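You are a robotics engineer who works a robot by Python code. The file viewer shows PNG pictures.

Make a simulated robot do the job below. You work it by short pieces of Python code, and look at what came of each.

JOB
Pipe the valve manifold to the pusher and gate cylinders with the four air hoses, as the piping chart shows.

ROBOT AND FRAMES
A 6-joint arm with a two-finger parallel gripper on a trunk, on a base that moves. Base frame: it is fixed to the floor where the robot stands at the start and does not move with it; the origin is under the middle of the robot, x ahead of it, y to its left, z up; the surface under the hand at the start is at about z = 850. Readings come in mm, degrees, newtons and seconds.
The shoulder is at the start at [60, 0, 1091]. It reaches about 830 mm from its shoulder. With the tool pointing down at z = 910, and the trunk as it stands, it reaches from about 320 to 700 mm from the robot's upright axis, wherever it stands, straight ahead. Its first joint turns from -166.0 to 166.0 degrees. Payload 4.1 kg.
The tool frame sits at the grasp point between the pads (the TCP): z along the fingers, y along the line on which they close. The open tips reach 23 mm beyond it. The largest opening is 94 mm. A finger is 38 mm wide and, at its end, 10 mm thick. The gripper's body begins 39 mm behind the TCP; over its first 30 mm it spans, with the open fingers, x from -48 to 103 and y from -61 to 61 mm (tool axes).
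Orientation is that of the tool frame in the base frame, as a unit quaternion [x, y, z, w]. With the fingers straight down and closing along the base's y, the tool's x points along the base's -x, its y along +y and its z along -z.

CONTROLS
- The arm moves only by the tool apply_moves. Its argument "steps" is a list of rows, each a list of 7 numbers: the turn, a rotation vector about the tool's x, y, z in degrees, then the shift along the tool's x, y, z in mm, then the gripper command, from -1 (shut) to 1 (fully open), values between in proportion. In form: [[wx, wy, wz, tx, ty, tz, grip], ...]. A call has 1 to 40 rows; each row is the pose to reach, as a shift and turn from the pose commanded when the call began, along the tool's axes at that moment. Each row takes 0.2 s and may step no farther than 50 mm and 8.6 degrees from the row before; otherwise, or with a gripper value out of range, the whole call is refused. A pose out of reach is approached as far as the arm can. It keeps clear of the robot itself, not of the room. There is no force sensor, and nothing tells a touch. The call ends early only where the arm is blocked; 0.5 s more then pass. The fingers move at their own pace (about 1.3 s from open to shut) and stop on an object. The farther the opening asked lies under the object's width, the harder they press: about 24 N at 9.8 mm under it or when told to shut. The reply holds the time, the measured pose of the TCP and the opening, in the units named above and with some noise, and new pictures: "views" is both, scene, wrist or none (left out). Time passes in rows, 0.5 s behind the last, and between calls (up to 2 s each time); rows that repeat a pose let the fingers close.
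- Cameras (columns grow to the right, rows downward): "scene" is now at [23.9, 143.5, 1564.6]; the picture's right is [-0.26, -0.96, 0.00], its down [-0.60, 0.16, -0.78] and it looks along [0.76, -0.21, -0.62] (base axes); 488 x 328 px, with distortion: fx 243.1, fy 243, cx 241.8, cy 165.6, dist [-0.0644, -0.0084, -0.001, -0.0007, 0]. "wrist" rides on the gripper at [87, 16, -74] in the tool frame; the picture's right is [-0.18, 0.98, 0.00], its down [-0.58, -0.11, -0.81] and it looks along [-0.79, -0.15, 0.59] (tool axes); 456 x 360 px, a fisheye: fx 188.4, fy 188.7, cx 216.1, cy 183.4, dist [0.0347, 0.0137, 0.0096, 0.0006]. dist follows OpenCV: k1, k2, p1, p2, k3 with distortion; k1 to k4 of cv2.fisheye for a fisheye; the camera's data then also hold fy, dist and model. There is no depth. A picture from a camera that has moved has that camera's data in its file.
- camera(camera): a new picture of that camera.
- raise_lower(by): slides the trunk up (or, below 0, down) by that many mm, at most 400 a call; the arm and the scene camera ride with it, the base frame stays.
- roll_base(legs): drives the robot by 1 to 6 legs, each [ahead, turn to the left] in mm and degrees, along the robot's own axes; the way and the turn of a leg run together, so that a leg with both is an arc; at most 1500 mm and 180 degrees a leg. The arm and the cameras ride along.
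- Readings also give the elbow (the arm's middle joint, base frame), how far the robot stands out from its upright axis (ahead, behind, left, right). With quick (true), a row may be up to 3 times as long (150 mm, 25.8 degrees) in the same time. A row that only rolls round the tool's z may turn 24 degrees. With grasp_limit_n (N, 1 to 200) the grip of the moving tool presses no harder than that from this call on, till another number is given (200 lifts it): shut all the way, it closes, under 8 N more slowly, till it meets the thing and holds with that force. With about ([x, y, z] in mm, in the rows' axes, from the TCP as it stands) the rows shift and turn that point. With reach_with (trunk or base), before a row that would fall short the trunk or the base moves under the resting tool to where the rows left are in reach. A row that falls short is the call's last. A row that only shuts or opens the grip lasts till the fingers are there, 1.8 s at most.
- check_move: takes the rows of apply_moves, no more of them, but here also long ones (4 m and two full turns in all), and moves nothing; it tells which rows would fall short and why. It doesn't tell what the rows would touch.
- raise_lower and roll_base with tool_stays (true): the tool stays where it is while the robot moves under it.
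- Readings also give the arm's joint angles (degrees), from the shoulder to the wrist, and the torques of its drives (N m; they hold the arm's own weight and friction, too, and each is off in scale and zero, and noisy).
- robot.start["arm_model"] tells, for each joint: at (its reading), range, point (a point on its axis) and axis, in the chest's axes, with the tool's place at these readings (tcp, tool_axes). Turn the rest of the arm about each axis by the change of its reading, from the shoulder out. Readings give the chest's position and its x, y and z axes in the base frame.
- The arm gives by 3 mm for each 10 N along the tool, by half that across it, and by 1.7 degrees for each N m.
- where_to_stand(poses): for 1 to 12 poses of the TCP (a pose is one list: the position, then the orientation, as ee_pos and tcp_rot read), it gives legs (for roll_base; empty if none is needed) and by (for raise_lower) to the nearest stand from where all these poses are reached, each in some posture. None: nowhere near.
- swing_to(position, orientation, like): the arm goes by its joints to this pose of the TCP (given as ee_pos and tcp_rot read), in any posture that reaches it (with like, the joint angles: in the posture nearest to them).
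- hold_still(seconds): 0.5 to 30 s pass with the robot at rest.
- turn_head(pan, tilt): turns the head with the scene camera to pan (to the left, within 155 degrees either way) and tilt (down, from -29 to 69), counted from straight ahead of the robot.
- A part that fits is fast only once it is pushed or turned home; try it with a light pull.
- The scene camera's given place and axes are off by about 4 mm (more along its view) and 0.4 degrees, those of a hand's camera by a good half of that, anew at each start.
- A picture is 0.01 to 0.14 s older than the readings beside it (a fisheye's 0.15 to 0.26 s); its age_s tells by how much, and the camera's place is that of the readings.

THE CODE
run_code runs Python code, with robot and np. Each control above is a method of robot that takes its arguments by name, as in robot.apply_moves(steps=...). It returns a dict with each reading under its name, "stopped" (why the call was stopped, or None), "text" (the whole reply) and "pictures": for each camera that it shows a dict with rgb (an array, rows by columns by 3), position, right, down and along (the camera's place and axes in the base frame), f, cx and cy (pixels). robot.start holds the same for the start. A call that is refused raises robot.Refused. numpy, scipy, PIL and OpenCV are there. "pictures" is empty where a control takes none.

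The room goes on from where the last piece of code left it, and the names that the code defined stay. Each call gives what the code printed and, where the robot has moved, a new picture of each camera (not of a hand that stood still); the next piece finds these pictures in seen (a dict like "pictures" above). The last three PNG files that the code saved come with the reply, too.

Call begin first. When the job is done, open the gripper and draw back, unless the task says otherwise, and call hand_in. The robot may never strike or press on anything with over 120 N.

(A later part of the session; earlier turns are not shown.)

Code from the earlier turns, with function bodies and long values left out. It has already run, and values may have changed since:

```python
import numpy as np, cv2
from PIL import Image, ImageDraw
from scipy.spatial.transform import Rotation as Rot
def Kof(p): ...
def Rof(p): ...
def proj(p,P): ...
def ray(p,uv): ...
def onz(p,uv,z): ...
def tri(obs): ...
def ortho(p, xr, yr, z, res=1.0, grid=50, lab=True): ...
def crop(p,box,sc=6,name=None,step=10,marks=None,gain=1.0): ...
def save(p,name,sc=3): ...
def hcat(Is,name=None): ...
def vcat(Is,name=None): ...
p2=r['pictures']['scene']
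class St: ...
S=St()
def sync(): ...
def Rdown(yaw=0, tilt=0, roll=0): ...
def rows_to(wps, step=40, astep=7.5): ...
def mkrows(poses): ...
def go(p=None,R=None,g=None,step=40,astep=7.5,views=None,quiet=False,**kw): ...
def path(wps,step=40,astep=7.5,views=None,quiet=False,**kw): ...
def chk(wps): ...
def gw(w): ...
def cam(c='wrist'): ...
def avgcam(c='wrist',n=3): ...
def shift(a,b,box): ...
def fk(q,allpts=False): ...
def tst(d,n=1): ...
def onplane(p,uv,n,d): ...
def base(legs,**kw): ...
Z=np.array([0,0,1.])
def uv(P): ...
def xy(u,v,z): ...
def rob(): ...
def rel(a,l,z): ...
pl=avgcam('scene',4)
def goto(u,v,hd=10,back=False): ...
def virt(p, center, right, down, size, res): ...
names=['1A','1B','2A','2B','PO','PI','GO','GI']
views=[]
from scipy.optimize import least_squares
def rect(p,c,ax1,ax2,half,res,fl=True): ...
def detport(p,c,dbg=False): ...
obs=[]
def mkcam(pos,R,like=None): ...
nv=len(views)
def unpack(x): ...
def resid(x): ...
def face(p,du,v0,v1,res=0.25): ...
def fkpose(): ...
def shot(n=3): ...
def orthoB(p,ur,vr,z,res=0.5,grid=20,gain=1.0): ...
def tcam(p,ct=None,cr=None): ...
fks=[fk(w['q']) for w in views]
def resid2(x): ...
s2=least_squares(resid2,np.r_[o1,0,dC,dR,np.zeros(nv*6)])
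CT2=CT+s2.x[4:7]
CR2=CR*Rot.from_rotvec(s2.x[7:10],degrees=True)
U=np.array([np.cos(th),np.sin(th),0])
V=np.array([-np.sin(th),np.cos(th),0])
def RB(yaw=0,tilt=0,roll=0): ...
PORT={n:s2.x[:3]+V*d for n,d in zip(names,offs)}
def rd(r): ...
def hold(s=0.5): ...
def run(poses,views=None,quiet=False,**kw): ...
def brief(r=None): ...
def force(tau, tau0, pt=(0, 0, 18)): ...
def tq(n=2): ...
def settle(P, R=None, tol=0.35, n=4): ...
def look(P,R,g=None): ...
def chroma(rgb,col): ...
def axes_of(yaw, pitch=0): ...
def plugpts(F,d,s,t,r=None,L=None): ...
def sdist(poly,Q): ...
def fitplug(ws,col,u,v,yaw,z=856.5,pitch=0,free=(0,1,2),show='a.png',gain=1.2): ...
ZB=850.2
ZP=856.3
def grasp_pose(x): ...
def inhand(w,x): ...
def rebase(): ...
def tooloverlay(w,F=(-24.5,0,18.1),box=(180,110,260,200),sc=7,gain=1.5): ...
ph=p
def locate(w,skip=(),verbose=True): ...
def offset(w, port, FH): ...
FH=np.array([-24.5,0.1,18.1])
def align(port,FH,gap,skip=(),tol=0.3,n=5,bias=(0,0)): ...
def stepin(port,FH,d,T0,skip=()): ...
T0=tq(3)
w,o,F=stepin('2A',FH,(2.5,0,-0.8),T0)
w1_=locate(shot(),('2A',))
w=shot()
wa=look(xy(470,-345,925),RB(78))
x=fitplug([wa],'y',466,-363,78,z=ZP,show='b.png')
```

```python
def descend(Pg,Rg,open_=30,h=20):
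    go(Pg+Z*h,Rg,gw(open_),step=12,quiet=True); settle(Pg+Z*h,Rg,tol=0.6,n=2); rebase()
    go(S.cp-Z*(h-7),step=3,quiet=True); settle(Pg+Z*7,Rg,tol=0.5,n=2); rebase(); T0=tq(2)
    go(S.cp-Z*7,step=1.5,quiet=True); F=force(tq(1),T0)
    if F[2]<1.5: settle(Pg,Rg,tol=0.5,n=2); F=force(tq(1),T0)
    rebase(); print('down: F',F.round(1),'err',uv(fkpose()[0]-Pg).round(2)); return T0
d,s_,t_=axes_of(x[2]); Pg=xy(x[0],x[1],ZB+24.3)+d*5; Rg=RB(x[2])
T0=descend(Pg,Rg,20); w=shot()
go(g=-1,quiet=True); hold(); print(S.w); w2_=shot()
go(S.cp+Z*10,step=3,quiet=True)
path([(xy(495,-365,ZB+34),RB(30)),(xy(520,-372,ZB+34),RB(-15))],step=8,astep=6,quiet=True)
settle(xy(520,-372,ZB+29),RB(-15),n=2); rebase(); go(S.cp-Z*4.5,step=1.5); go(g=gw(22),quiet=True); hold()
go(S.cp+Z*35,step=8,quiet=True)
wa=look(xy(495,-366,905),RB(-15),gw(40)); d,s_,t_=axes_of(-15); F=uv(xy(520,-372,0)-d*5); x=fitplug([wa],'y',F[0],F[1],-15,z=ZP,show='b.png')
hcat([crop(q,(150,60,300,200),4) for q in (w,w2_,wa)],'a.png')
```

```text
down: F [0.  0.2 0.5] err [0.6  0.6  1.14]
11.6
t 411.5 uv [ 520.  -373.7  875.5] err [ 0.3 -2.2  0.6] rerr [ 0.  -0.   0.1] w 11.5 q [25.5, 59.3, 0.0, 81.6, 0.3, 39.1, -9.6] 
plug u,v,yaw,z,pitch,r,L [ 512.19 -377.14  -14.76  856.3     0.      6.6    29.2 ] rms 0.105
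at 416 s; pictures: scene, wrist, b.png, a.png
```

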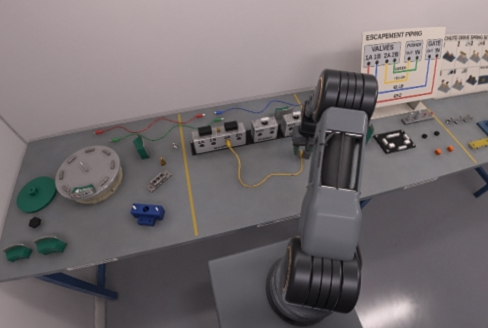

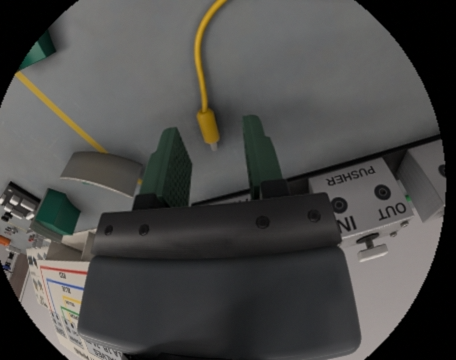

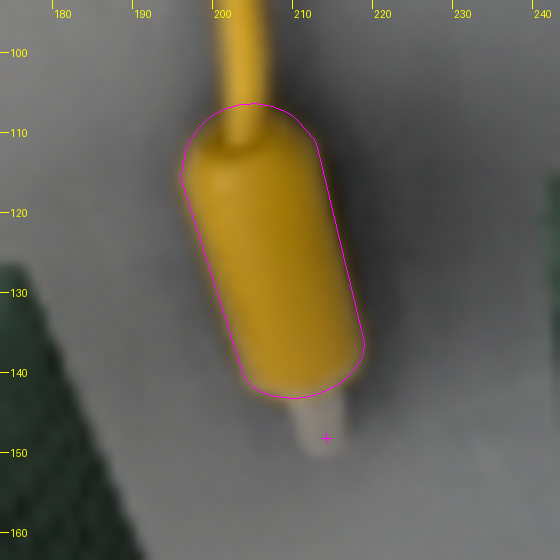

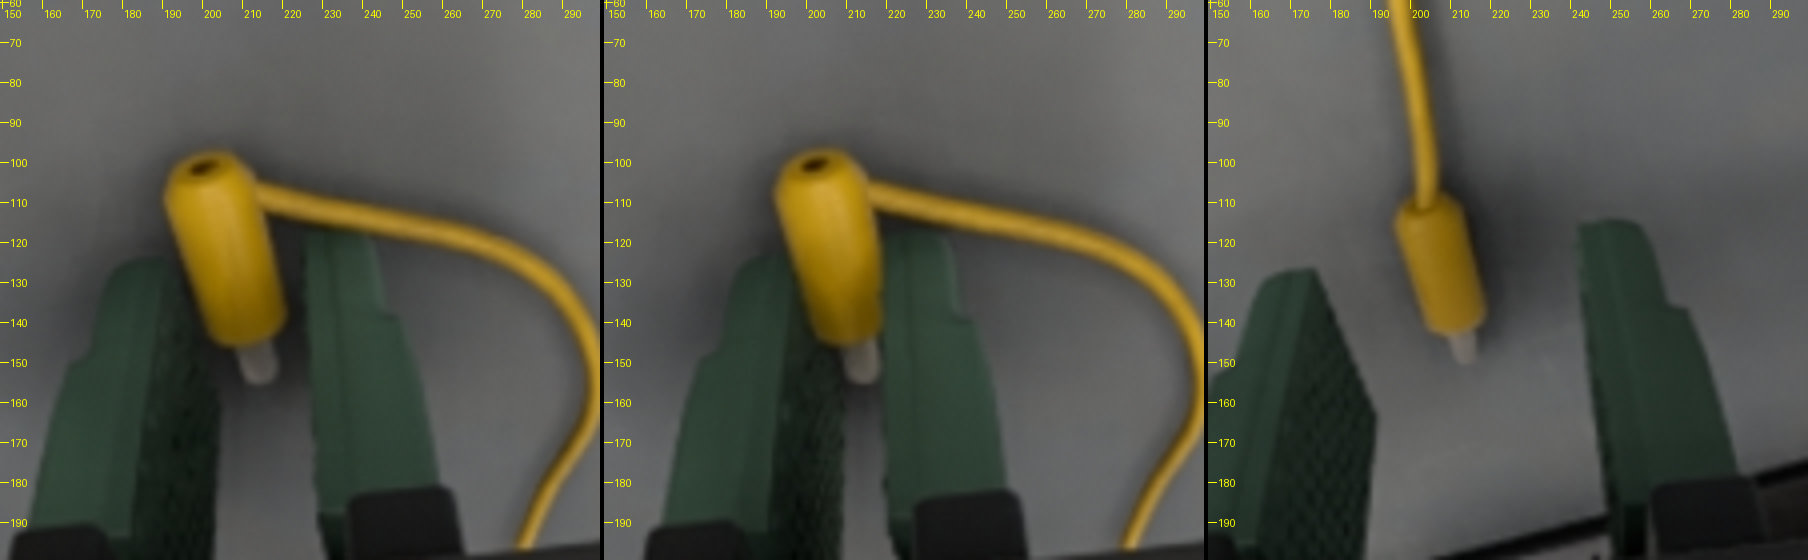

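```python
def pick(col,x,open_=28,z=ZP):
    Pg,Rg=grasp_pose(x); Pg=Pg+Z*(z-ZP)
    T0=descend(Pg,Rg,open_); w=shot(); x2=fitplug([w],col,*x[:3],z=z,show=None); Fh,dh=inhand(w,x2); print('in hand',Fh.round(2),dh.round(3))
    if abs(Fh[0]+24.3)>1.3 or abs(Fh[1])>2 or abs(dh[1])>0.09:
        print('re-centre'); Pg,Rg=grasp_pose(x2); Pg=Pg+Z*(z-ZP); go(S.cp+Z*2,step=1,quiet=True); settle(Pg+Z*2,Rg,n=2); rebase(); go(S.cp-Z*2,step=1,quiet=True); hold()
        w=shot(); x2=fitplug([w],col,*x2[:3],z=z,show=None); Fh,dh=inhand(w,x2); print('in hand',Fh.round(2),dh.round(3))
    go(g=gw(17),quiet=True); go(g=-1,quiet=True); hold(); wc=shot(2); print('width',S.w,'F',force(tq(1),T0).round(1))
    Fh[1]=0.1; Fh[2]=wc['tcp'][2]-z-(-Fh[0])*dh[2]*0
    go(S.cp+Z*22,step=5,quiet=True); wl=shot(2)
    hcat([tooloverlay(q,Fh) for q in (w,wc,wl)],'a.png'); return Fh
BIAS=(-0.28,0.55)
def insert(port,FH,skip=()):
    w=align(port,FH,16.5,skip,tol=0.45,n=5,bias=BIAS); T0=tq(3); o,a=offset(w,port,FH); F=np.zeros(3)
    for i in range(12):
        c=-(o[1:]-BIAS)*0.5 if F[0]>-1 else -(o[1:]-BIAS)*0.3
        w,o,F=stepin(port,FH,(1.2,*np.clip(c,-0.7,0.7)),T0,skip)
        if o[0]>-10.5: break
        if F[0]<-8: go(S.cp-U*7,step=1.5); print('MISSED'); return None
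    for i in range(22):
        w,o,F=stepin(port,FH,(1.5,np.clip(0.12*F[1],-.4,.4),np.clip(0.15*F[2],-.4,.4)),T0,skip)
        if F[0]<-17 or (o[0]>-1.0 and F[0]<-13.5): break
    print('end of push',o.round(2),F.round(1)); home=o[0]
    if o[0]<-1.6: print('NOT HOME'); return T0
    for i in range(14):
        w,o,F=stepin(port,FH,(-2.0 if F[0]<-5 else -1.0,np.clip(0.1*F[1],-.4,.4),np.clip(0.15*F[2],-.4,.4)),T0,skip)
        if F[0]>3.0 or o[0]<home-1: break
    print('pull',F[0].round(1),'moved',(o[0]-home).round(2))
    if o[0]<home-0.6: print('LOOSE'); return T0
    w,o,F=stepin(port,FH,(0.45*F[0],0.15*F[1],0.25*F[2]),T0,skip); print('SEATED'); return True
def release(port,col,skip=()):
    go(g=gw(17),quiet=True); go(g=gw(25),quiet=True); hold(); w=locate(shot(),skip+(port,),False); P=uv(PORT[port])
    x=fitplug([w],col,P[0],P[1],0,z=P[2],show='b.png'); print('plug front minus port',(x[:2]-P[:2]).round(2))
    rebase(); go(S.cp+xy(-4,0,35),step=6,quiet=True); go(S.cp+xy(-30,0,70),step=15,quiet=True)
def toport(port,FH,via=()):
    P=PORT[port]-U*24-RB(0).apply(FH)
    path(list(via)+[(P-U*22+Z*8,RB(0))],step=12,astep=6,quiet=True); go(P,step=4,quiet=True); go(S.cp+U*4,step=1.5,quiet=True); hold()
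FH=pick('y',x); print(FH)
toport('PO',FH,[(xy(490,-330,925),RB(0))])
w=locate(shot(),('PO','2A')); print(offset(w,'PO',FH)); crop(w,(60,60,400,215),5,'b.png',20,proj(w,[PORT[n] for n in names]),1.4); tooloverlay(w,FH).save('c.png')
```

```text
down: F [ 0.1 -0.  -0.4] err [0.65 0.04 0.08]
plug u,v,yaw,z,pitch,r,L [ 511.24 -376.28  -13.7   856.3     0.      6.6    29.2 ] rms 0.149
in hand [-22.21   0.43  18.02] [-1.     0.021  0.002]
re-centre
plug u,v,yaw,z,pitch,r,L [ 511.72 -376.47  -13.65  856.3     0.      6.6    29.2 ] rms 0.138
in hand [-25.04   1.2   18.86] [-1.     0.001  0.003]
width 11.3 F [0.1 0.  0. ]
[-25.04187029   0.1         18.78125767]
  ports ['1A', '1B', '2B', 'GO', 'GI'] corr [ 0.3   0.81 -0.49] [0.02 0.   0.  ] sd [0.04 0.06 0.07] px 0.03
(array([-19.53326542,   1.28729077,  -0.34497736]), array([ 0.34891026, -0.09354629]))
at 438 s; pictures: scene, wrist, a.png, b.png, c.png
```

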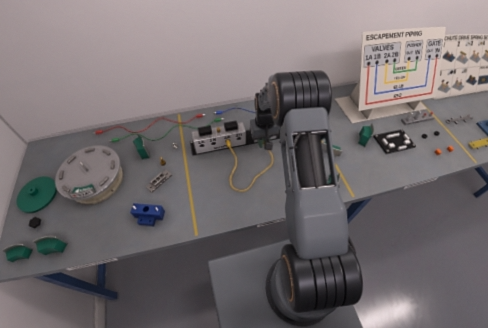

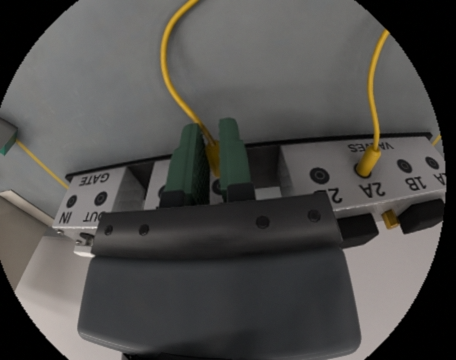

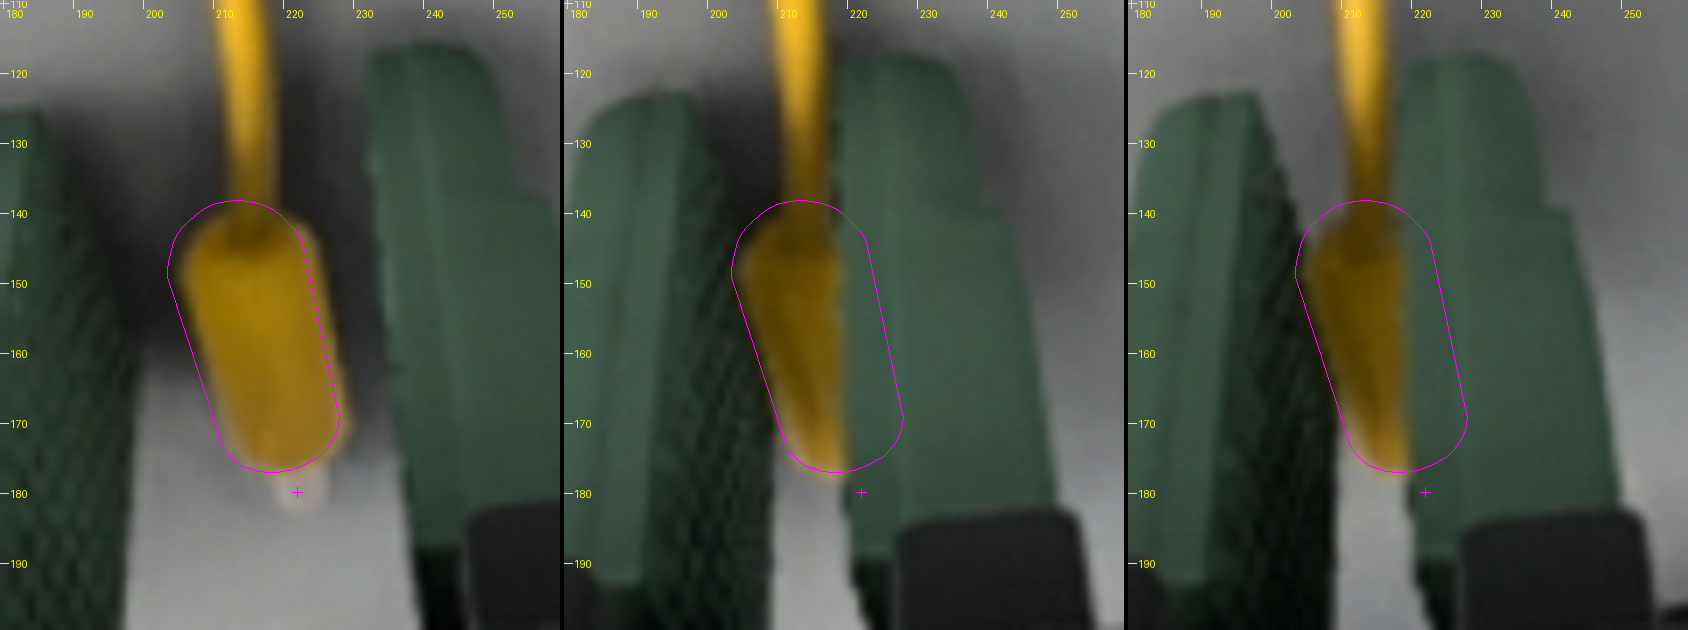

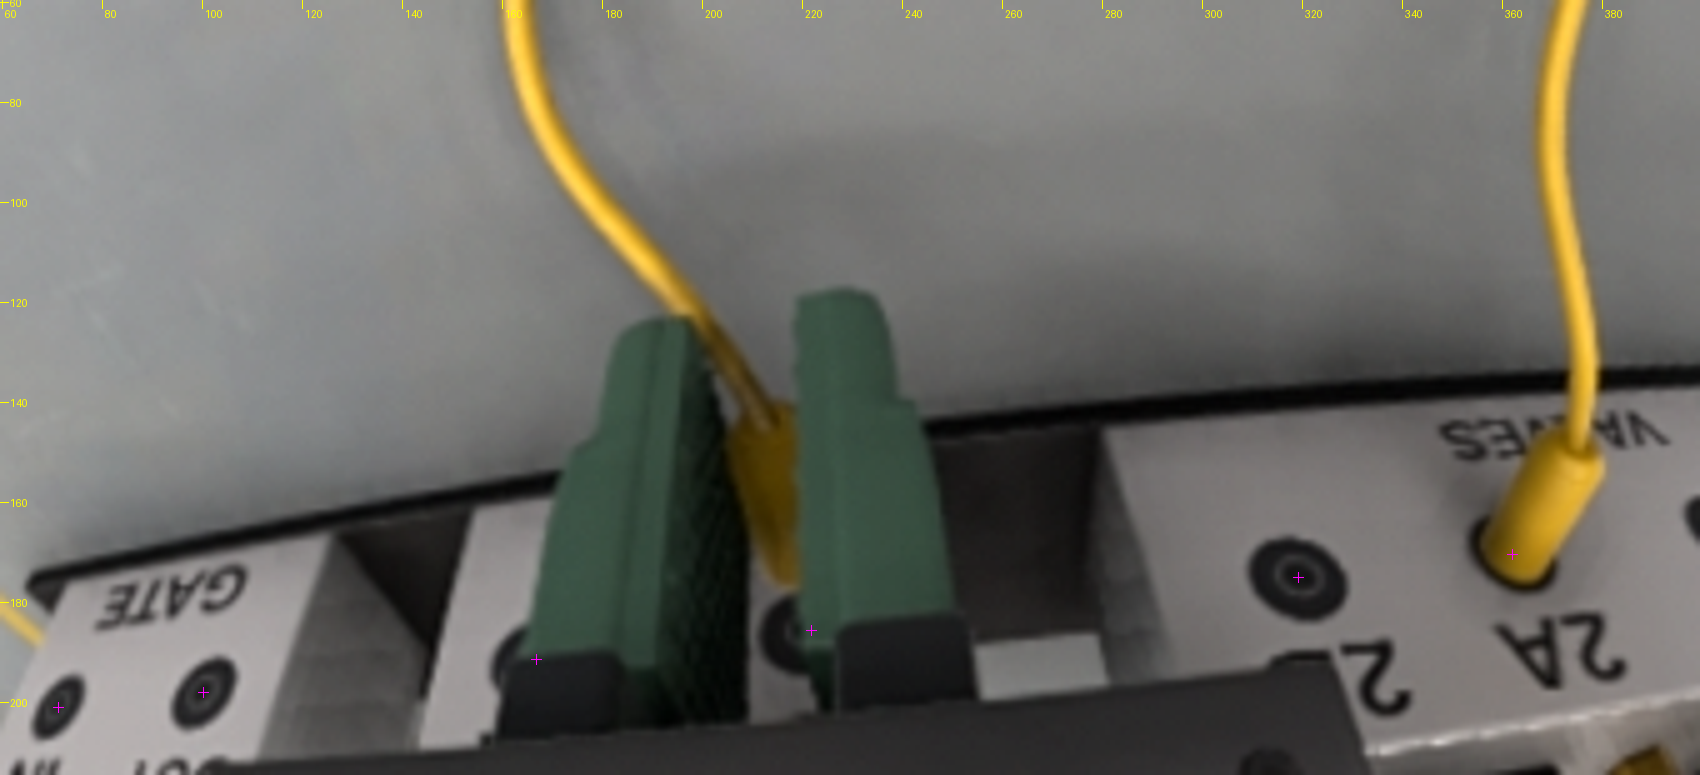

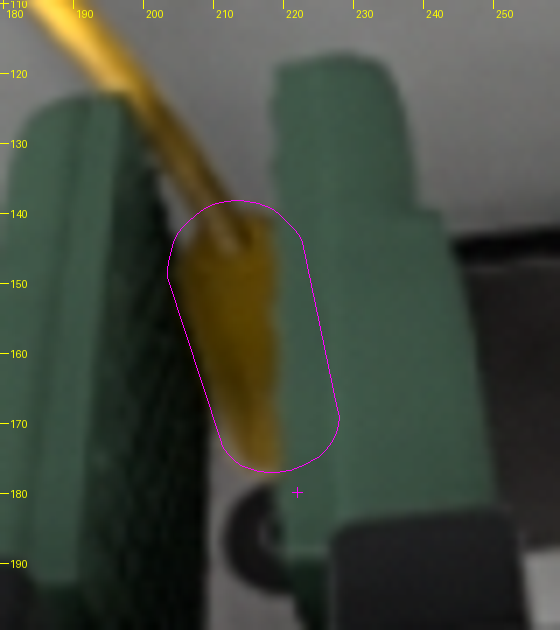

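```python
used=('2A',)
res_=insert('PO',FH,used)
if res_ is True: release('PO','y',used)
```

```text
off [-19.53   1.29  -0.35] ang [ 0.35 -0.09]
  off [-16.26  -0.55  -0.06] ang [ 0.34 -0.19]
  off [-16.24  -0.51   0.82] ang [ 0.34 -0.1 ]
  off [-15.04   0.26   0.66] ang [ 0.34 -0.09] F [ 0.1  0.  -0.1] w 11.3
  off [-13.62  -0.09   1.55] ang [ 0.34 -0.09] F [-0.1  0.1  0.3] w 11.3
  off [-13.12  -0.19   1.46] ang [ 0.34 -0.09] F [ 0.   0.  -0.3] w 11.3
  off [-12.04  -0.58   0.74] ang [ 0.36 -0.29] F [-1.3  0.2 -1.2] w 11.3
  off [-10.99  -0.59  -0.07] ang [ 0.57 -0.18] F [-1.2  2.5 -0.9] w 11.3
  off [-9.71 -0.57 -0.08] ang [ 0.45 -0.18] F [-2.9  1.3 -0.8] w 11.3
  off [-9.   -0.56  0.02] ang [ 0.45 -0.49] F [-3.8  1.3 -2.4] w 11.3
  off [-7.31 -0.52 -0.07] ang [ 0.38 -0.29] F [-2.8  0.2 -0.9] w 11.3
  off [-6.32 -0.46 -0.07] ang [ 0.29 -0.3 ] F [-5.  -0.9 -0.3] w 11.3
  off [-5.78 -0.53 -0.04] ang [ 0.46 -0.49] F [-6.3  1.3 -0.4] w 11.3
  off [-4.68 -0.33 -0.26] ang [ 0.31 -0.6 ] F [-8.6 -1.  -0.1] w 11.3
  off [-4.67 -0.4  -0.01] ang [ 0.19 -0.71] F [-9.5 -2.2 -0. ] w 11.3
  off [-2.51 -0.45 -0.05] ang [ 0.36 -0.6 ] F [-7.8 -0.1 -0.8] w 11.3
  off [-0.71 -0.5  -0.07] ang [ 0.39 -0.6 ] F [-8.1  0.2 -1. ] w 11.3
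  off [-0.29 -0.44 -0.08] ang [ 0.23 -0.7 ] F [-10.8  -1.9  -1.1] w 11.3
  off [-0.28 -0.44 -0.05] ang [ 0.33 -0.89] F [-14.4  -0.1  -0.4] w 11.3
end of push [-0.28 -0.44 -0.05] [-14.4  -0.1  -0.4]
  off [-0.26 -0.46 -0.11] ang [ 0.33 -0.59] F [-10.9   0.4   0.7] w 11.3
  off [-0.25 -0.45 -0.15] ang [ 0.28 -0.3 ] F [-6.4 -0.6  0.8] w 11.3
  off [-0.25 -0.45 -0.19] ang [ 0.33 -0.19] F [-3.6  0.5  0.8] w 11.3
  off [-0.26 -0.5  -0.21] ang [0.43 0.12] F [1.8 1.9 1.1] w 11.3
  off [-0.28 -0.5  -0.21] ang [0.43 0.21] F [ 4.4  1.7 -0.8] w 11.3
pull 4.4 moved 0.01
  off [-0.28 -0.49 -0.2 ] ang [0.36 0.11] F [0.1 0.2 2.1] w 11.3
SEATED
plug u,v,yaw,z,pitch,r,L [ 605.43 -230.63    0.22  899.47    0.      6.6    29.2 ] rms 0.105
plug front minus port [ 0.72 -0.13]
at 472 s; pictures: scene, wrist, b.png
```

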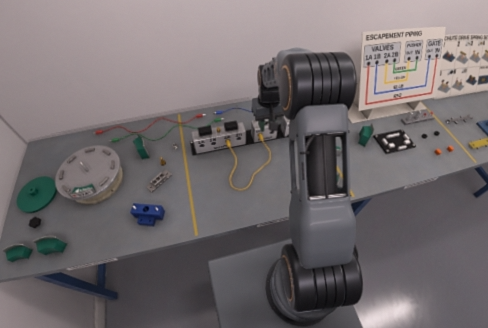

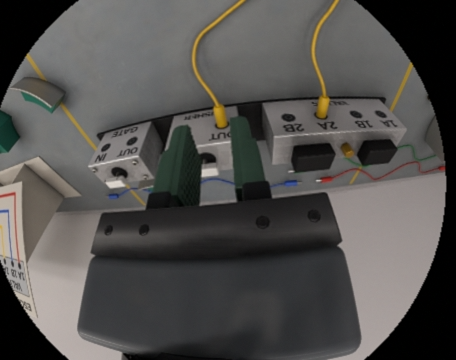

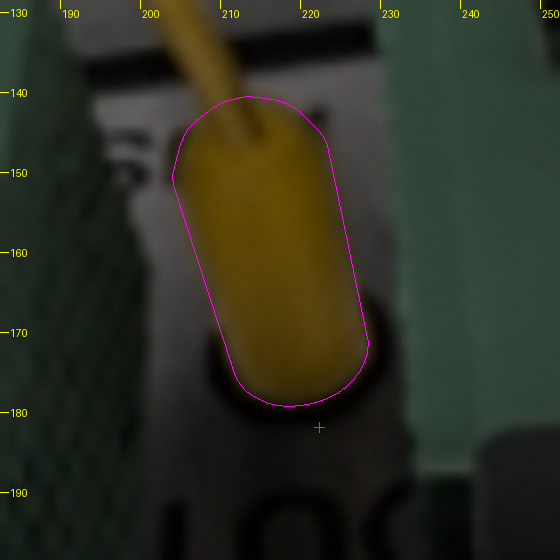

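```python
used=('2A','PO')
e2=s2.x[10:].reshape(nv,6); Rb0=Rot.from_euler('z',10.93,degrees=True); ch0=np.array([7.1,-156,1156])+np.array([0.4*np.cos(np.radians(9.89))+0.6*np.sin(np.radians(9.89)),0.4*np.sin(np.radians(9.89))-0.6*np.cos(np.radians(9.89)),-0.2])
cv_=[]
for i,w in enumerate(views):
    P=Rb0.apply(fks[i][0])+ch0+e2[i,:3]; R=Rot.from_rotvec(e2[i,3:],degrees=True)*Rb0*Rot.from_matrix(fks[i][1])
    c=mkcam(P+R.apply(CT2),R*CR2,w); c.update(tcp=P,tR=R); cv_.append(c)
print(np.abs(np.concatenate([proj(cv_[i],PORT[names[j]])[0]-q for i,j,q in obs])).max())
LAB={n:(PORT[n]+Z*21,19 if n in('PO','GO') else 15,9.5) for n in names}
for n,v in [('VAL',-57),('VES',-87),('PUS',-241),('HER',-269),('GA',-372),('TE',-398)]: LAB[n]=(PORT['1A']+V*v-Z*29,16,8.5)
RES=0.5
def patch(p,c,hw,hh):
    a=np.arange(-hw,hw+1e-6,RES); b=np.arange(-hh,hh+1e-6,RES); A,B=np.meshgrid(a,b)
    q=proj(p,c-A.reshape(-1,1)*V-B.reshape(-1,1)*Z).astype(np.float32).reshape(A.shape+(2,))
    return cv2.remap(p['rgb'].astype(np.float32),q[...,0],q[...,1],cv2.INTER_CUBIC),q
REF={}; Is=[]
for n,(c,hw,hh) in LAB.items():
    cand=[]
    for i,w in enumerate(cv_):
        im,q=patch(w,c,hw,hh)
        if q.min()<2 or q[...,0].max()>440 or q[...,1].max()>200: continue
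        g=im.mean(2); hi=np.percentile(g,75)
        if (im[...,1]-im[...,0]>5).mean()>0.002 or hi<80: continue
        area=cv2.contourArea(np.array([q[0,0],q[0,-1],q[-1,-1],q[-1,0]])); cand.append((area,i,g/hi))
    cand.sort(key=lambda t:-t[0]); REF[n]=np.mean([t[2] for t in cand[:2]],0).astype(np.float32); Is.append(Image.fromarray(np.clip(REF[n]*200,0,255).astype(np.uint8)).convert('RGB').resize((REF[n].shape[1]*3,REF[n].shape[0]*3)))
vcat([hcat(Is[:8]),hcat(Is[8:])],'a.png')
def detlab(p,n):
    c,hw,hh=LAB[n]; m=5; im,q=patch(p,c,hw+m,hh+m)
    if q.min()<2 or q[...,0].max()>450 or q[...,1].max()>225: return None
    qq=q[10:-10,10:-10]; area=cv2.contourArea(np.array([qq[0,0],qq[0,-1],qq[-1,-1],qq[-1,0]])); mmpx=np.sqrt(4*hw*hh/max(area,1))
    if mmpx>1.7: return None
    g=im.mean(2); T=cv2.GaussianBlur(REF[n],(0,0),max(0.3,0.6*np.sqrt(max(mmpx**2-0.8,0))/RES))
    r=cv2.matchTemplate(g,T,cv2.TM_CCOEFF_NORMED); j,i=np.unravel_index(r.argmax(),r.shape)
    if r[j,i]<0.955 or min(i,j)==0 or j==r.shape[0]-1 or i==r.shape[1]-1: return None
    di=0.5*(r[j,i-1]-r[j,i+1])/(r[j,i-1]-2*r[j,i]+r[j,i+1]); dj=0.5*(r[j-1,i]-r[j+1,i])/(r[j-1,i]-2*r[j,i]+r[j+1,i])
    return proj(p,c-((i+di)*RES-m)*V-((j+dj)*RES-m)*Z)[0],r[j,i]
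def locate(w,skip=(),verbose=True,labels=True):
    ob=[]
    for n in names:
        if n in skip: continue
        d=detport(w,PORT[n])
        if d and d[2]<0.2 and abs(d[1]-9)<0.3: ob.append((n,PORT[n],d[0],0.05))
    if labels:
        for n in LAB:
            d=detlab(w,n)
            if d: ob.append(('L'+n,LAB[n][0],d[0],0.12))
    if not ob: print('NO MARKS'); return w
    Pq=np.array([o[1] for o in ob]); Q=np.array([o[2] for o in ob]); sg=np.array([o[3] for o in ob])[:,None]
    def res(e):
        R=Rot.from_rotvec(e[3:],degrees=True)*w['tR']; c=mkcam(w['tcp']+e[:3]+R.apply(CT2),R*CR2)
        return np.r_[((proj(c,Pq)-Q)/sg).ravel(),e[:3]/1.0,e[3:]/0.08]
    so=least_squares(res,np.zeros(6),loss='soft_l1',f_scale=2); e=so.x; sd=np.sqrt(np.diag(np.linalg.inv(so.jac.T@so.jac)))
    R=Rot.from_rotvec(e[3:],degrees=True)*w['tR']; P=w['tcp']+e[:3]
    c=dict(w); c.update(mkcam(P+R.apply(CT2),R*CR2,w)); c.update(tcp=P,tR=R,corr=e)
    if verbose or sd[:3].max()>0.45: print('  marks',[o[0] for o in ob],'corr',uv(e[:3]).round(2),'sd',sd[:3].round(2),'chi',np.sqrt(np.mean(so.fun[:-6]**2)).round(2))
    return c
for ww in (w1_,shot()):
    a=locate(ww,used,labels=False); b=locate(ww,names); print(uv(a['tcp']-b['tcp']).round(2))
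```

```text
0.10123680321237316
  marks ['1A', '1B', 'PI', 'GO'] corr [ 0.07  0.06 -0.06] sd [0.06 0.08 0.07] chi 0.28
  marks ['L1A', 'LPO', 'LPI', 'LPUS'] corr [ 0.07 -0.03 -0.01] sd [0.09 0.18 0.09] chi 0.33
[ 0.    0.1  -0.05]
  marks ['1A', 'GO'] corr [ 0.41  0.39 -2.67] sd [0.22 0.34 0.14] chi 0.08
  marks ['L2A', 'L2B'] corr [-0.35 -0.22 -1.67] sd [0.5  0.43 0.68] chi 0.43
[ 0.76  0.61 -1.  ]
at 472 s; pictures: a.png
```

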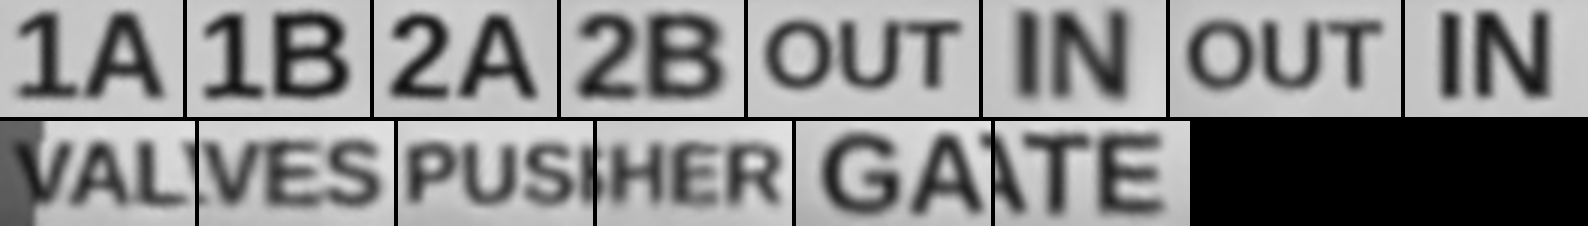

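```python
n='VAL'; c,hw,hh=LAB[n]; g=[patch(cv_[i],c,hw,hh)[0].mean(2) for i in (0,1)]; REF[n]=np.mean([a/np.percentile(a,75) for a in g],0).astype(np.float32)
go(xy(430,-160,1120),RB(0),gw(40),quiet=True)
r=base([[0,35],[120,0],[0,-35.7]]); o,h=rob(); print(uv(o),h)
r=base([[float(165-uv(o)[0]),0]]); o,h=rob(); print(uv(o),h)
hold(); rebase()
wa=look(xy(730,-20,1100),RB(0)); wb=look(xy(680,130,1100),RB(20,-15))
vcat([orthoB(wa,(600,900),(-350,450),853,0.42,50),orthoB(wb,(600,900),(-300,500),853,0.42,50)],'a.png')
```

```text
time_s: 478.2
ee_pos: [534.4, -12.2, 1117.8]
tcp_rot: [-0.073, 0.997, 0.001, -0.003]
grip_width: 40.5
joint angles: [2.0, 11.1, 0.0, 114.4, 0.2, 54.7, -1.0]
joint torques: [0.07, -12.41, -0.69, -7.17, 0.0, 0.03, -0.1]
elbow: [244.4, -52.2, 1461.8]
trunk travel left (down, up): [-593.0, -3.0]
robot x, y, heading: [92.3, -75.7, 9.5]
stands out: [499.0, 258.0, 274.0, 268.0]
chest position: [89.6, -72.9, 1162.8]
chest axes: [[0.9865, 0.1636, 0.0], [-0.1636, 0.9865, -0.0001], [0.0, 0.0001, 1.0]]
head pan, tilt: [-14.9, 54.9]
[ 77.75258855 -90.5776737    0.        ] 9.5
time_s: 479.3
ee_pos: [619.4, 0.6, 1119.7]
tcp_rot: [-0.073, 0.997, 0.0, -0.002]
grip_width: 40.5
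joint angles: [2.0, 11.1, 0.0, 114.4, 0.2, 54.8, -1.0]
joint torques: [0.25, -12.05, -0.75, -7.18, 0.07, -0.1, -0.07]
elbow: [327.9, -35.2, 1463.3]
trunk travel left (down, up): [-593.0, -3.0]
robot x, y, heading: [176.0, -58.3, 9.5]
stands out: [497.0, 261.0, 274.0, 268.0]
chest position: [171.0, -58.9, 1161.2]
chest axes: [[0.9867, 0.1626, 0.0015], [-0.1626, 0.9867, -0.0001], [-0.0015, -0.0002, 1.0]]
head pan, tilt: [-14.9, 54.9]
[163.20247577 -87.97637127   0.        ] 9.5
at 484 s; pictures: scene, wrist, a.png
```

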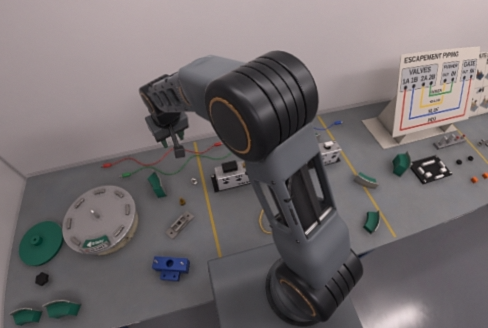

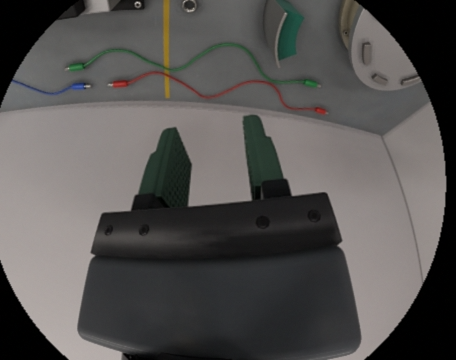

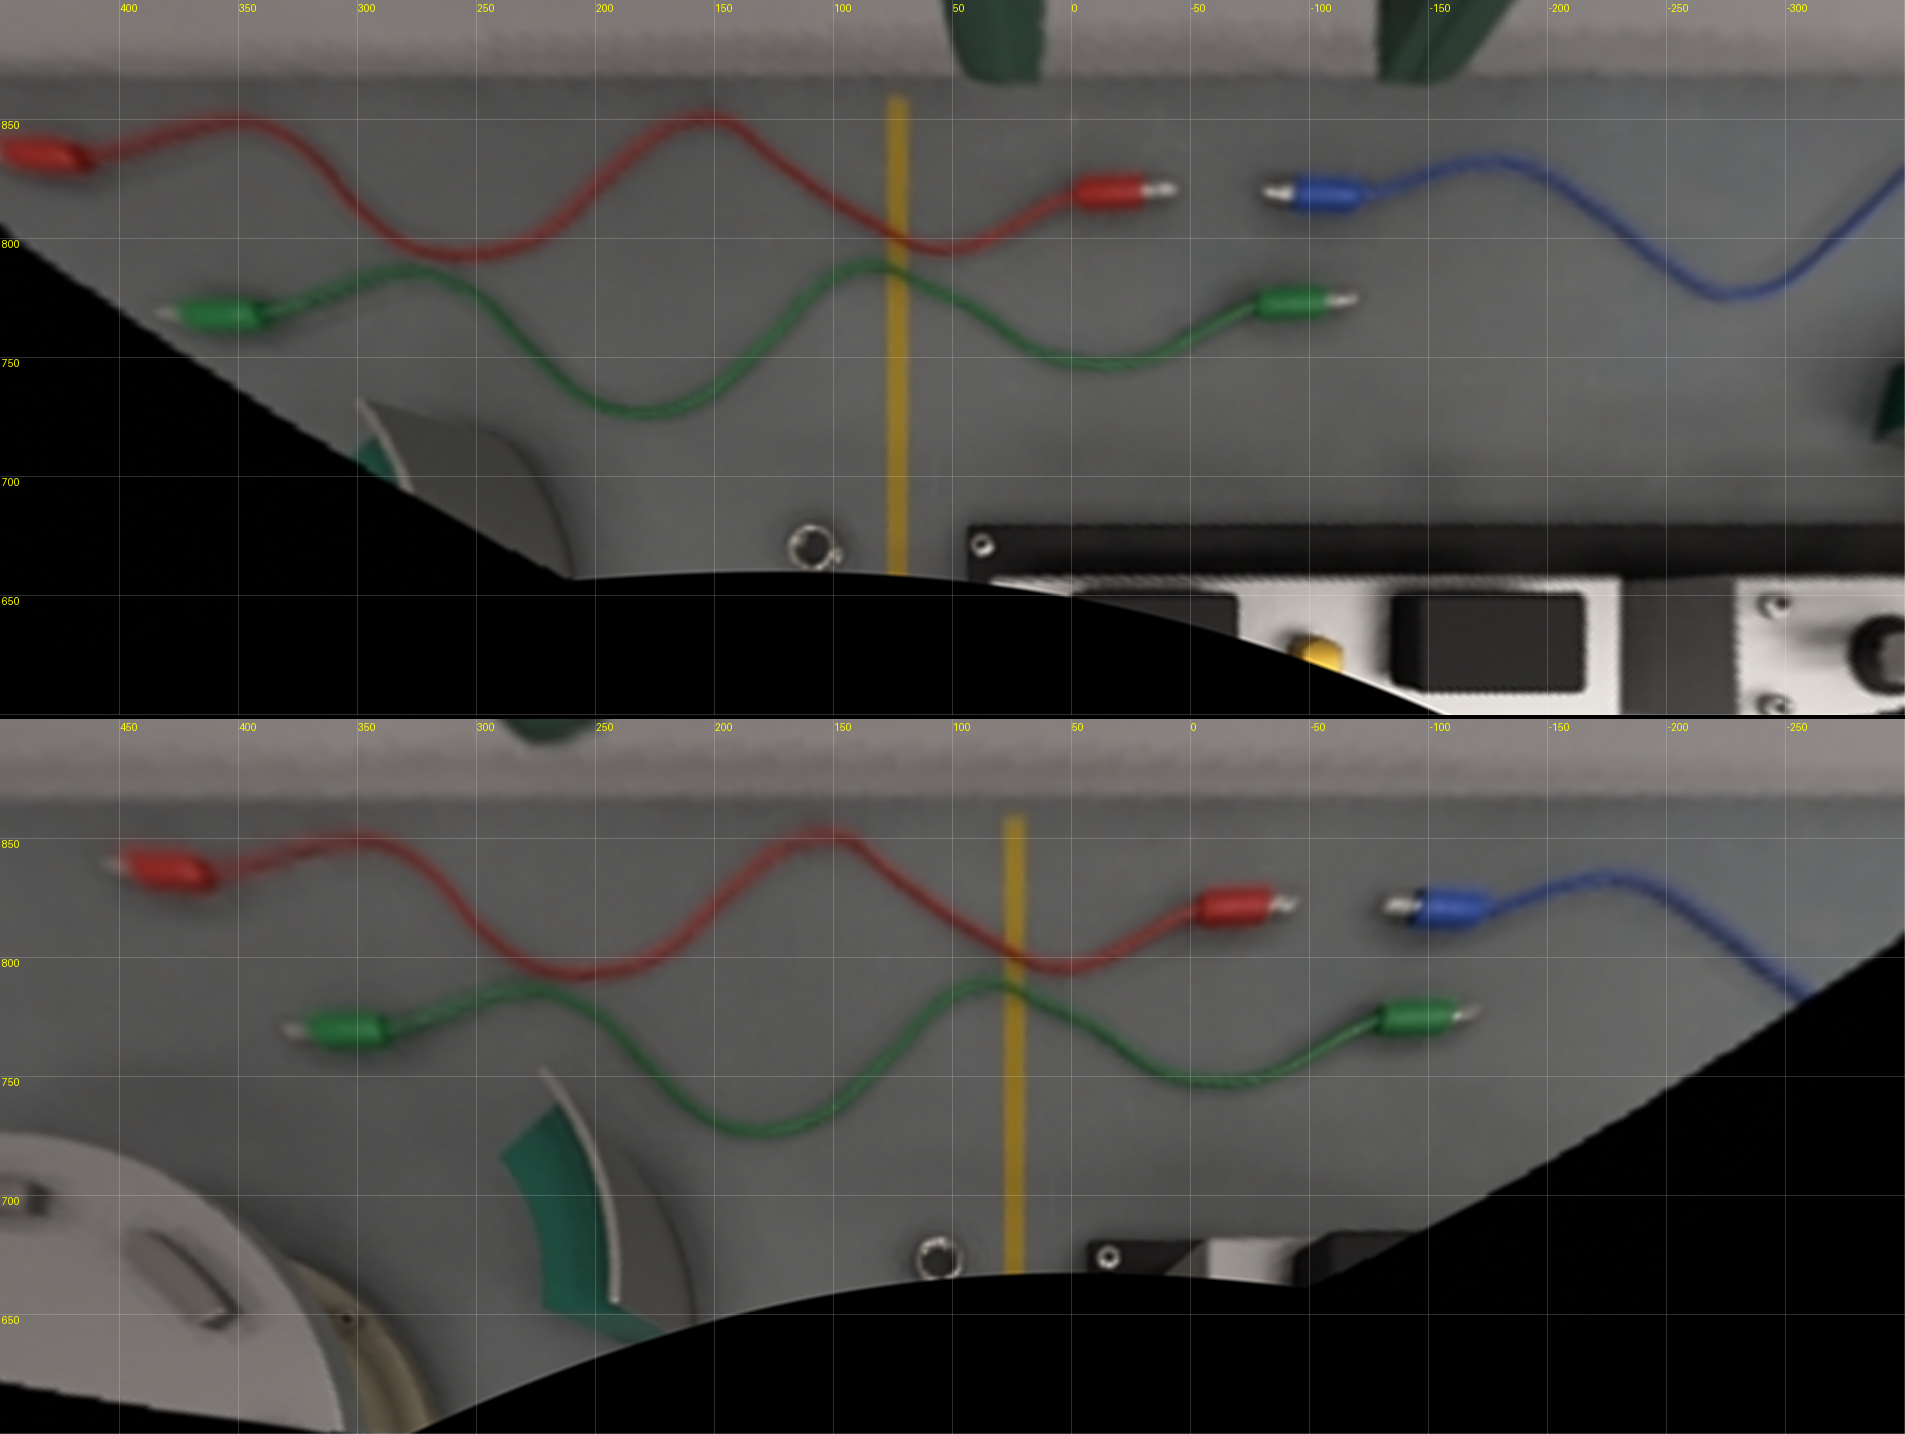

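```python
def line2(p,pts):
    D=ray(p,pts)[:,:2]; D/=np.linalg.norm(D,axis=1,keepdims=True); print(np.degrees(np.arctan2(D[:,1],D[:,0])).round(2)); return np.array(p['position'][:2]),D.mean(0)
Ls=[line2(p2,[(55,190),(0,117)]),line2(pl,[(144,120),(110,0)]),line2(ph,[(93.5,138),(22,0)]),line2(wb,[(384,135),(428,100)])]
A=np.zeros((2,2)); b=np.zeros(2)
for c,d in Ls: M=np.eye(2)-np.outer(d,d)/(d@d); A+=M; b+=M@c
print('corner',uv(np.r_[np.linalg.solve(A,b),0]).round())
print('skirting',uv(onz(pl,[(200,208),(330,215)],0)).round())
print('rail',onplane(tcam(wa),[(102,212.5),(325.5,192)],(0,0,1),-39).round(), 'box',onplane(tcam(wa),[(77,330),(361,340)],(1,0,0),30).round())
chk([(xy(780,-7,1000),RB(-90)),(xy(820,-7,874),RB(-90))])
```

```text
[46.84 46.73]
[39.25 39.29]
[50.62 50.69]
[76.37 91.12]
corner [755. 685.   0.]
skirting [[ 879.  519.   -0.]
 [ 882. -561.    0.]]
rail [[ 25. -47. -39.]
 [ 25.  48. -39.]] box [[ 30. -40. -88.]
 [ 30.  45. -88.]]
every row is in reach
at 484 s; pictures: scene, wrist
```

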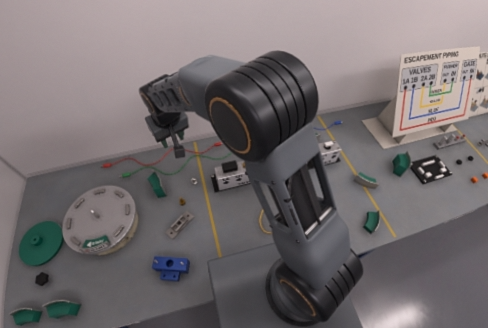

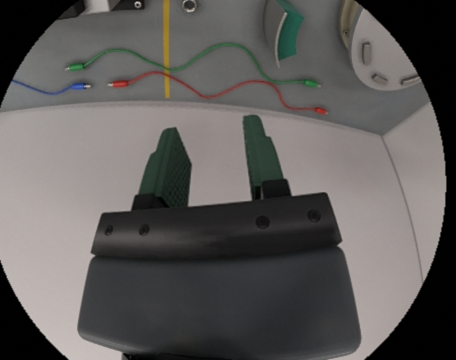

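```python
A=np.zeros((2,2)); b=np.zeros(2)
for c,d in Ls[:3]: M=np.eye(2)-np.outer(d,d)/(d@d); A+=M; b+=M@c
print('corner',uv(np.r_[np.linalg.solve(A,b),0]).round())
go(xy(720,-20,1080),RB(-45),gw(40),quiet=True); go(xy(770,-80,1030),RB(-90),quiet=True)
go(xy(774,-90,950),step=15,quiet=True); hold(); wa=shot()
go(xy(774,-90,915),step=10,quiet=True); hold(); wb=shot(); brief()
x=fitplug([wa,wb],'g',774,-108,-88,z=ZP); x_=fitplug([wb],'g',774,-108,-88,z=ZP,show=None)
x3=fitplug([wa,wb],'g',*x[:3],z=ZP,free=(0,1,2,3),show=None)
```

```text
corner [895. 783.   0.]
t 493.0 uv [774.7 -91.1 915.6] err [ 0.7 -1.1  0.6] rerr [-0.1  0.   0.1] w 40.5 q [-0.5, 57.8, 0.0, 75.7, 0.0, 46.4, 90.0] 
plug u,v,yaw,z,pitch,r,L [ 772.16 -104.93  -88.69  856.3     0.      6.6    29.2 ] rms 0.133
plug u,v,yaw,z,pitch,r,L [ 771.76 -104.9   -88.98  856.3     0.      6.6    29.2 ] rms 0.097
plug u,v,yaw,z,pitch,r,L [ 771.93 -105.85  -88.76  854.85    0.      6.6    29.2 ] rms 0.13
at 493 s; pictures: scene, wrist, a.png
```

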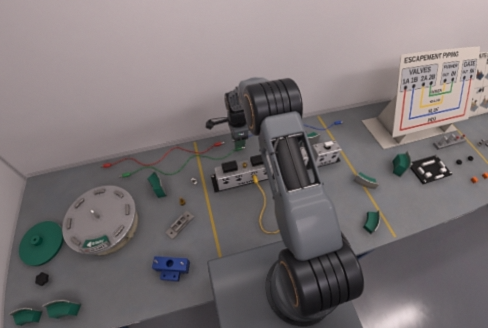

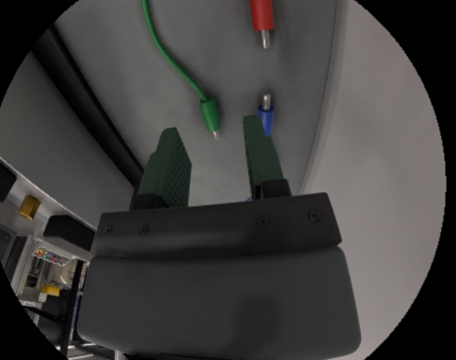

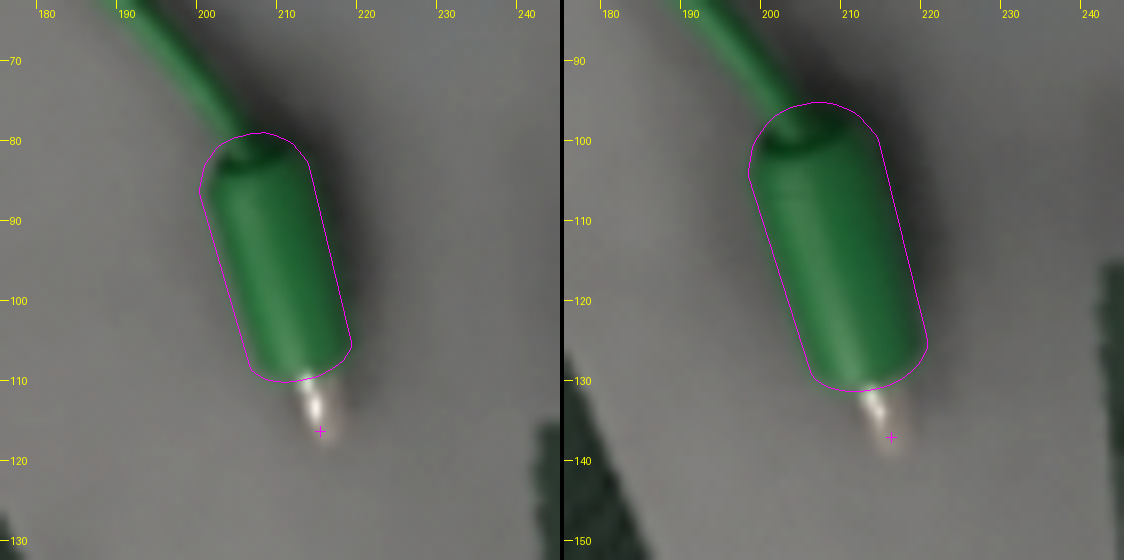

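```python
def pick(col,x,open_=28,proud=24.3):
    d,s,t=axes_of(x[2]); Pg=xy(x[0],x[1],ZB+24.0)-d*proud; Rg=RB(x[2])
    go(Pg+Z*20,Rg,gw(open_),step=12,quiet=True); settle(Pg+Z*20,Rg,tol=0.6,n=2); rebase()
    go(S.cp-Z*12,step=3,quiet=True); hold(); w=shot(2); x=fitplug([w],col,*x[:3],z=ZP,show=None)
    d,s,t=axes_of(x[2]); Pg=xy(x[0],x[1],ZB+24.0)-d*proud; Rg=RB(x[2]); settle(Pg+Z*7,Rg,tol=0.6,n=2); rebase(); T0=tq(2)
    go(S.cp-Z*4.5,step=1.5,quiet=True)
    for i in range(12):
        F=force(tq(1),T0)
        if F[2]>1.5: break
        go(S.cp-Z*0.8,quiet=True)
    zb=fkpose()[0][2]-23+0.08*F[2]; print('bench at',zb.round(2),F.round(1))
    if abs(zb-ZB)>2.2: go(S.cp+Z*20,step=5); raise RuntimeError('odd touch height')
    go(S.cp+Z*(0.7+0.3*F[2]),quiet=True)
    for i in range(3):
        hold()
        if fkpose()[0][2]-23-zb>0.4: break
        go(S.cp+Z*0.6,quiet=True)
    z=zb+6.1; w=shot(); x2=fitplug([w],col,*x[:3],z=z,show=None); Fh,dh=inhand(w,x2); print('in hand',Fh.round(2),dh.round(3))
    if abs(Fh[0]+proud)>1.6 or abs(Fh[1])>2.5:
        print('re-centre'); go(S.cp+S.cR.apply([Fh[0]+proud,Fh[1],0]),step=0.7,quiet=True); hold()
        w=shot(); x2=fitplug([w],col,*x2[:3],z=z,show=None); Fh,dh=inhand(w,x2); print('in hand',Fh.round(2),dh.round(3))
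    go(g=gw(17),quiet=True); go(g=-1,quiet=True); hold(); wc=shot(2); print('width',S.w,'F',force(tq(1),T0).round(1))
    Fh[1]=0.1; rebase()
    go(S.cp+Z*22,step=5,quiet=True); wl=shot(2)
    hcat([tooloverlay(q,Fh) for q in (w,wc,wl)],'a.png'); return Fh
FH=pick('g',x_); print(FH)
```

```text
plug u,v,yaw,z,pitch,r,L [ 772.53 -104.43  -88.18  856.3     0.      6.6    29.2 ] rms 0.128
bench at 850.34 [-0.   0.3  2.2]
plug u,v,yaw,z,pitch,r,L [ 772.55 -103.08  -88.03  856.44    0.      6.6    29.2 ] rms 0.145
in hand [-23.53   0.81  17.72] [-1.     0.003  0.001]
width 11.8 F [ 0.1  0.  -0.2]
[-23.53383486   0.1         17.71736788]
at 510 s; pictures: scene, wrist, a.png
```

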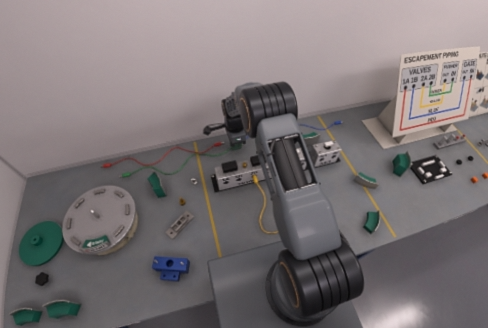

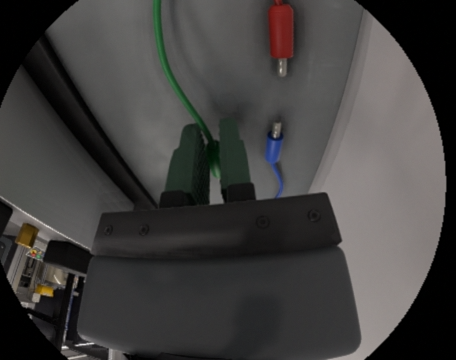

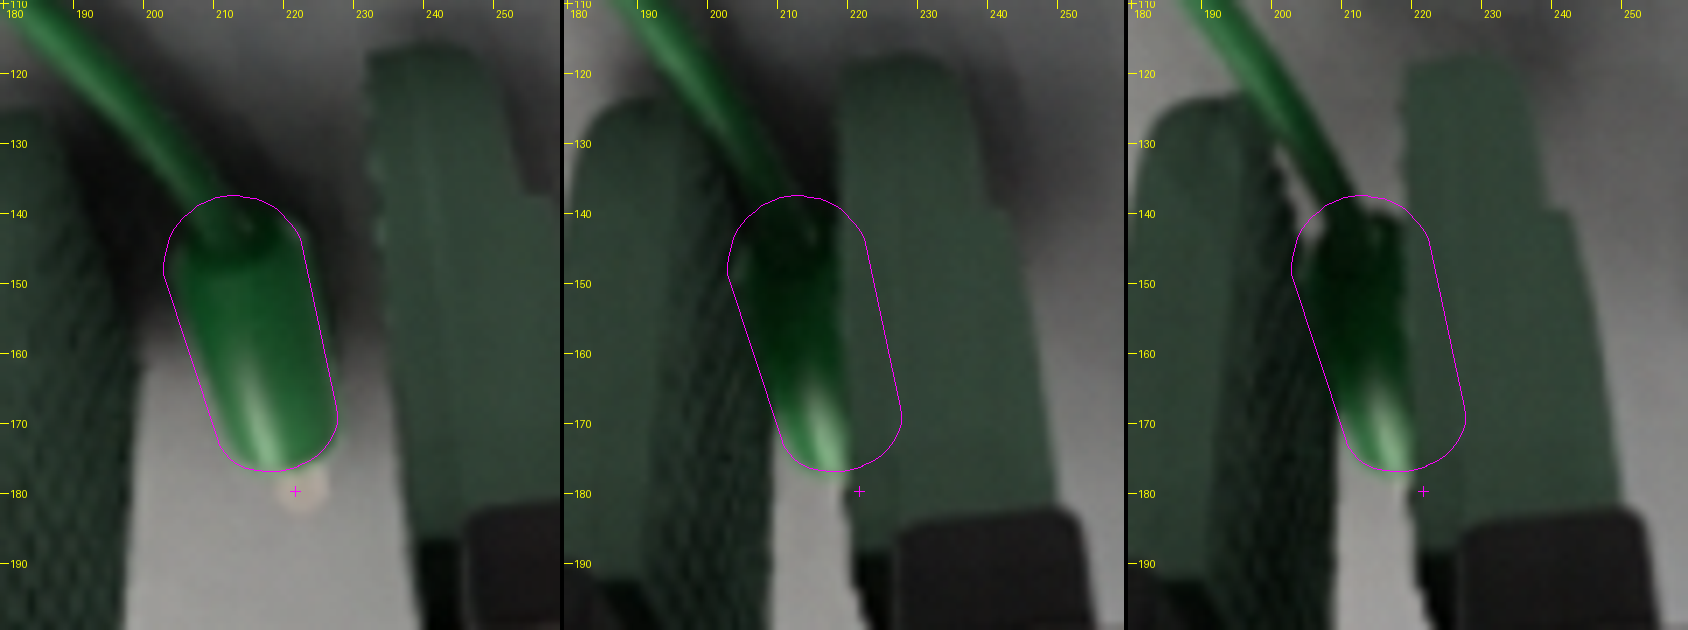

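```python
wp=[(xy(776,-50,960),RB(-90)),(xy(778,30,1080),RB(-85,0,-15)),(xy(780,120,1230),RB(-78,0,-35)),(xy(780,170,1410),RB(-70,0,-50))]
chk(wp+[(xy(640,0,1440),RB(-80,0,-35))])
robot.turn_head(pan=10,tilt=40); p0_=avgcam('scene')
path(wp[:3],step=12,astep=3); p1_=cam('scene')
path(wp[3:],step=10,astep=3); hold(2); p2_=cam('scene')
hcat([crop(p,(130,20,350,260),3,None,20) for p in (p0_,p1_,p2_)],'a.png')
```

```text
every row is in reach
t 518.9 uv [ 781.7  119.3 1229.6] err [ 1.7 -0.7 -0.4] rerr [0.3 0.2 0.1] w 11.8 q [-22.7, 24.8, 0.0, 80.7, -8.4, 40.5, 104.8] 
t 523.5 uv [ 782.7  168.2 1409.9] err [ 2.7 -1.8 -0.1] rerr [0.2 0.  0.1] w 11.8 q [-26.6, 23.1, 0.0, 57.8, -5.9, 49.6, 97.8]
at 526 s; pictures: scene, wrist, a.png
```

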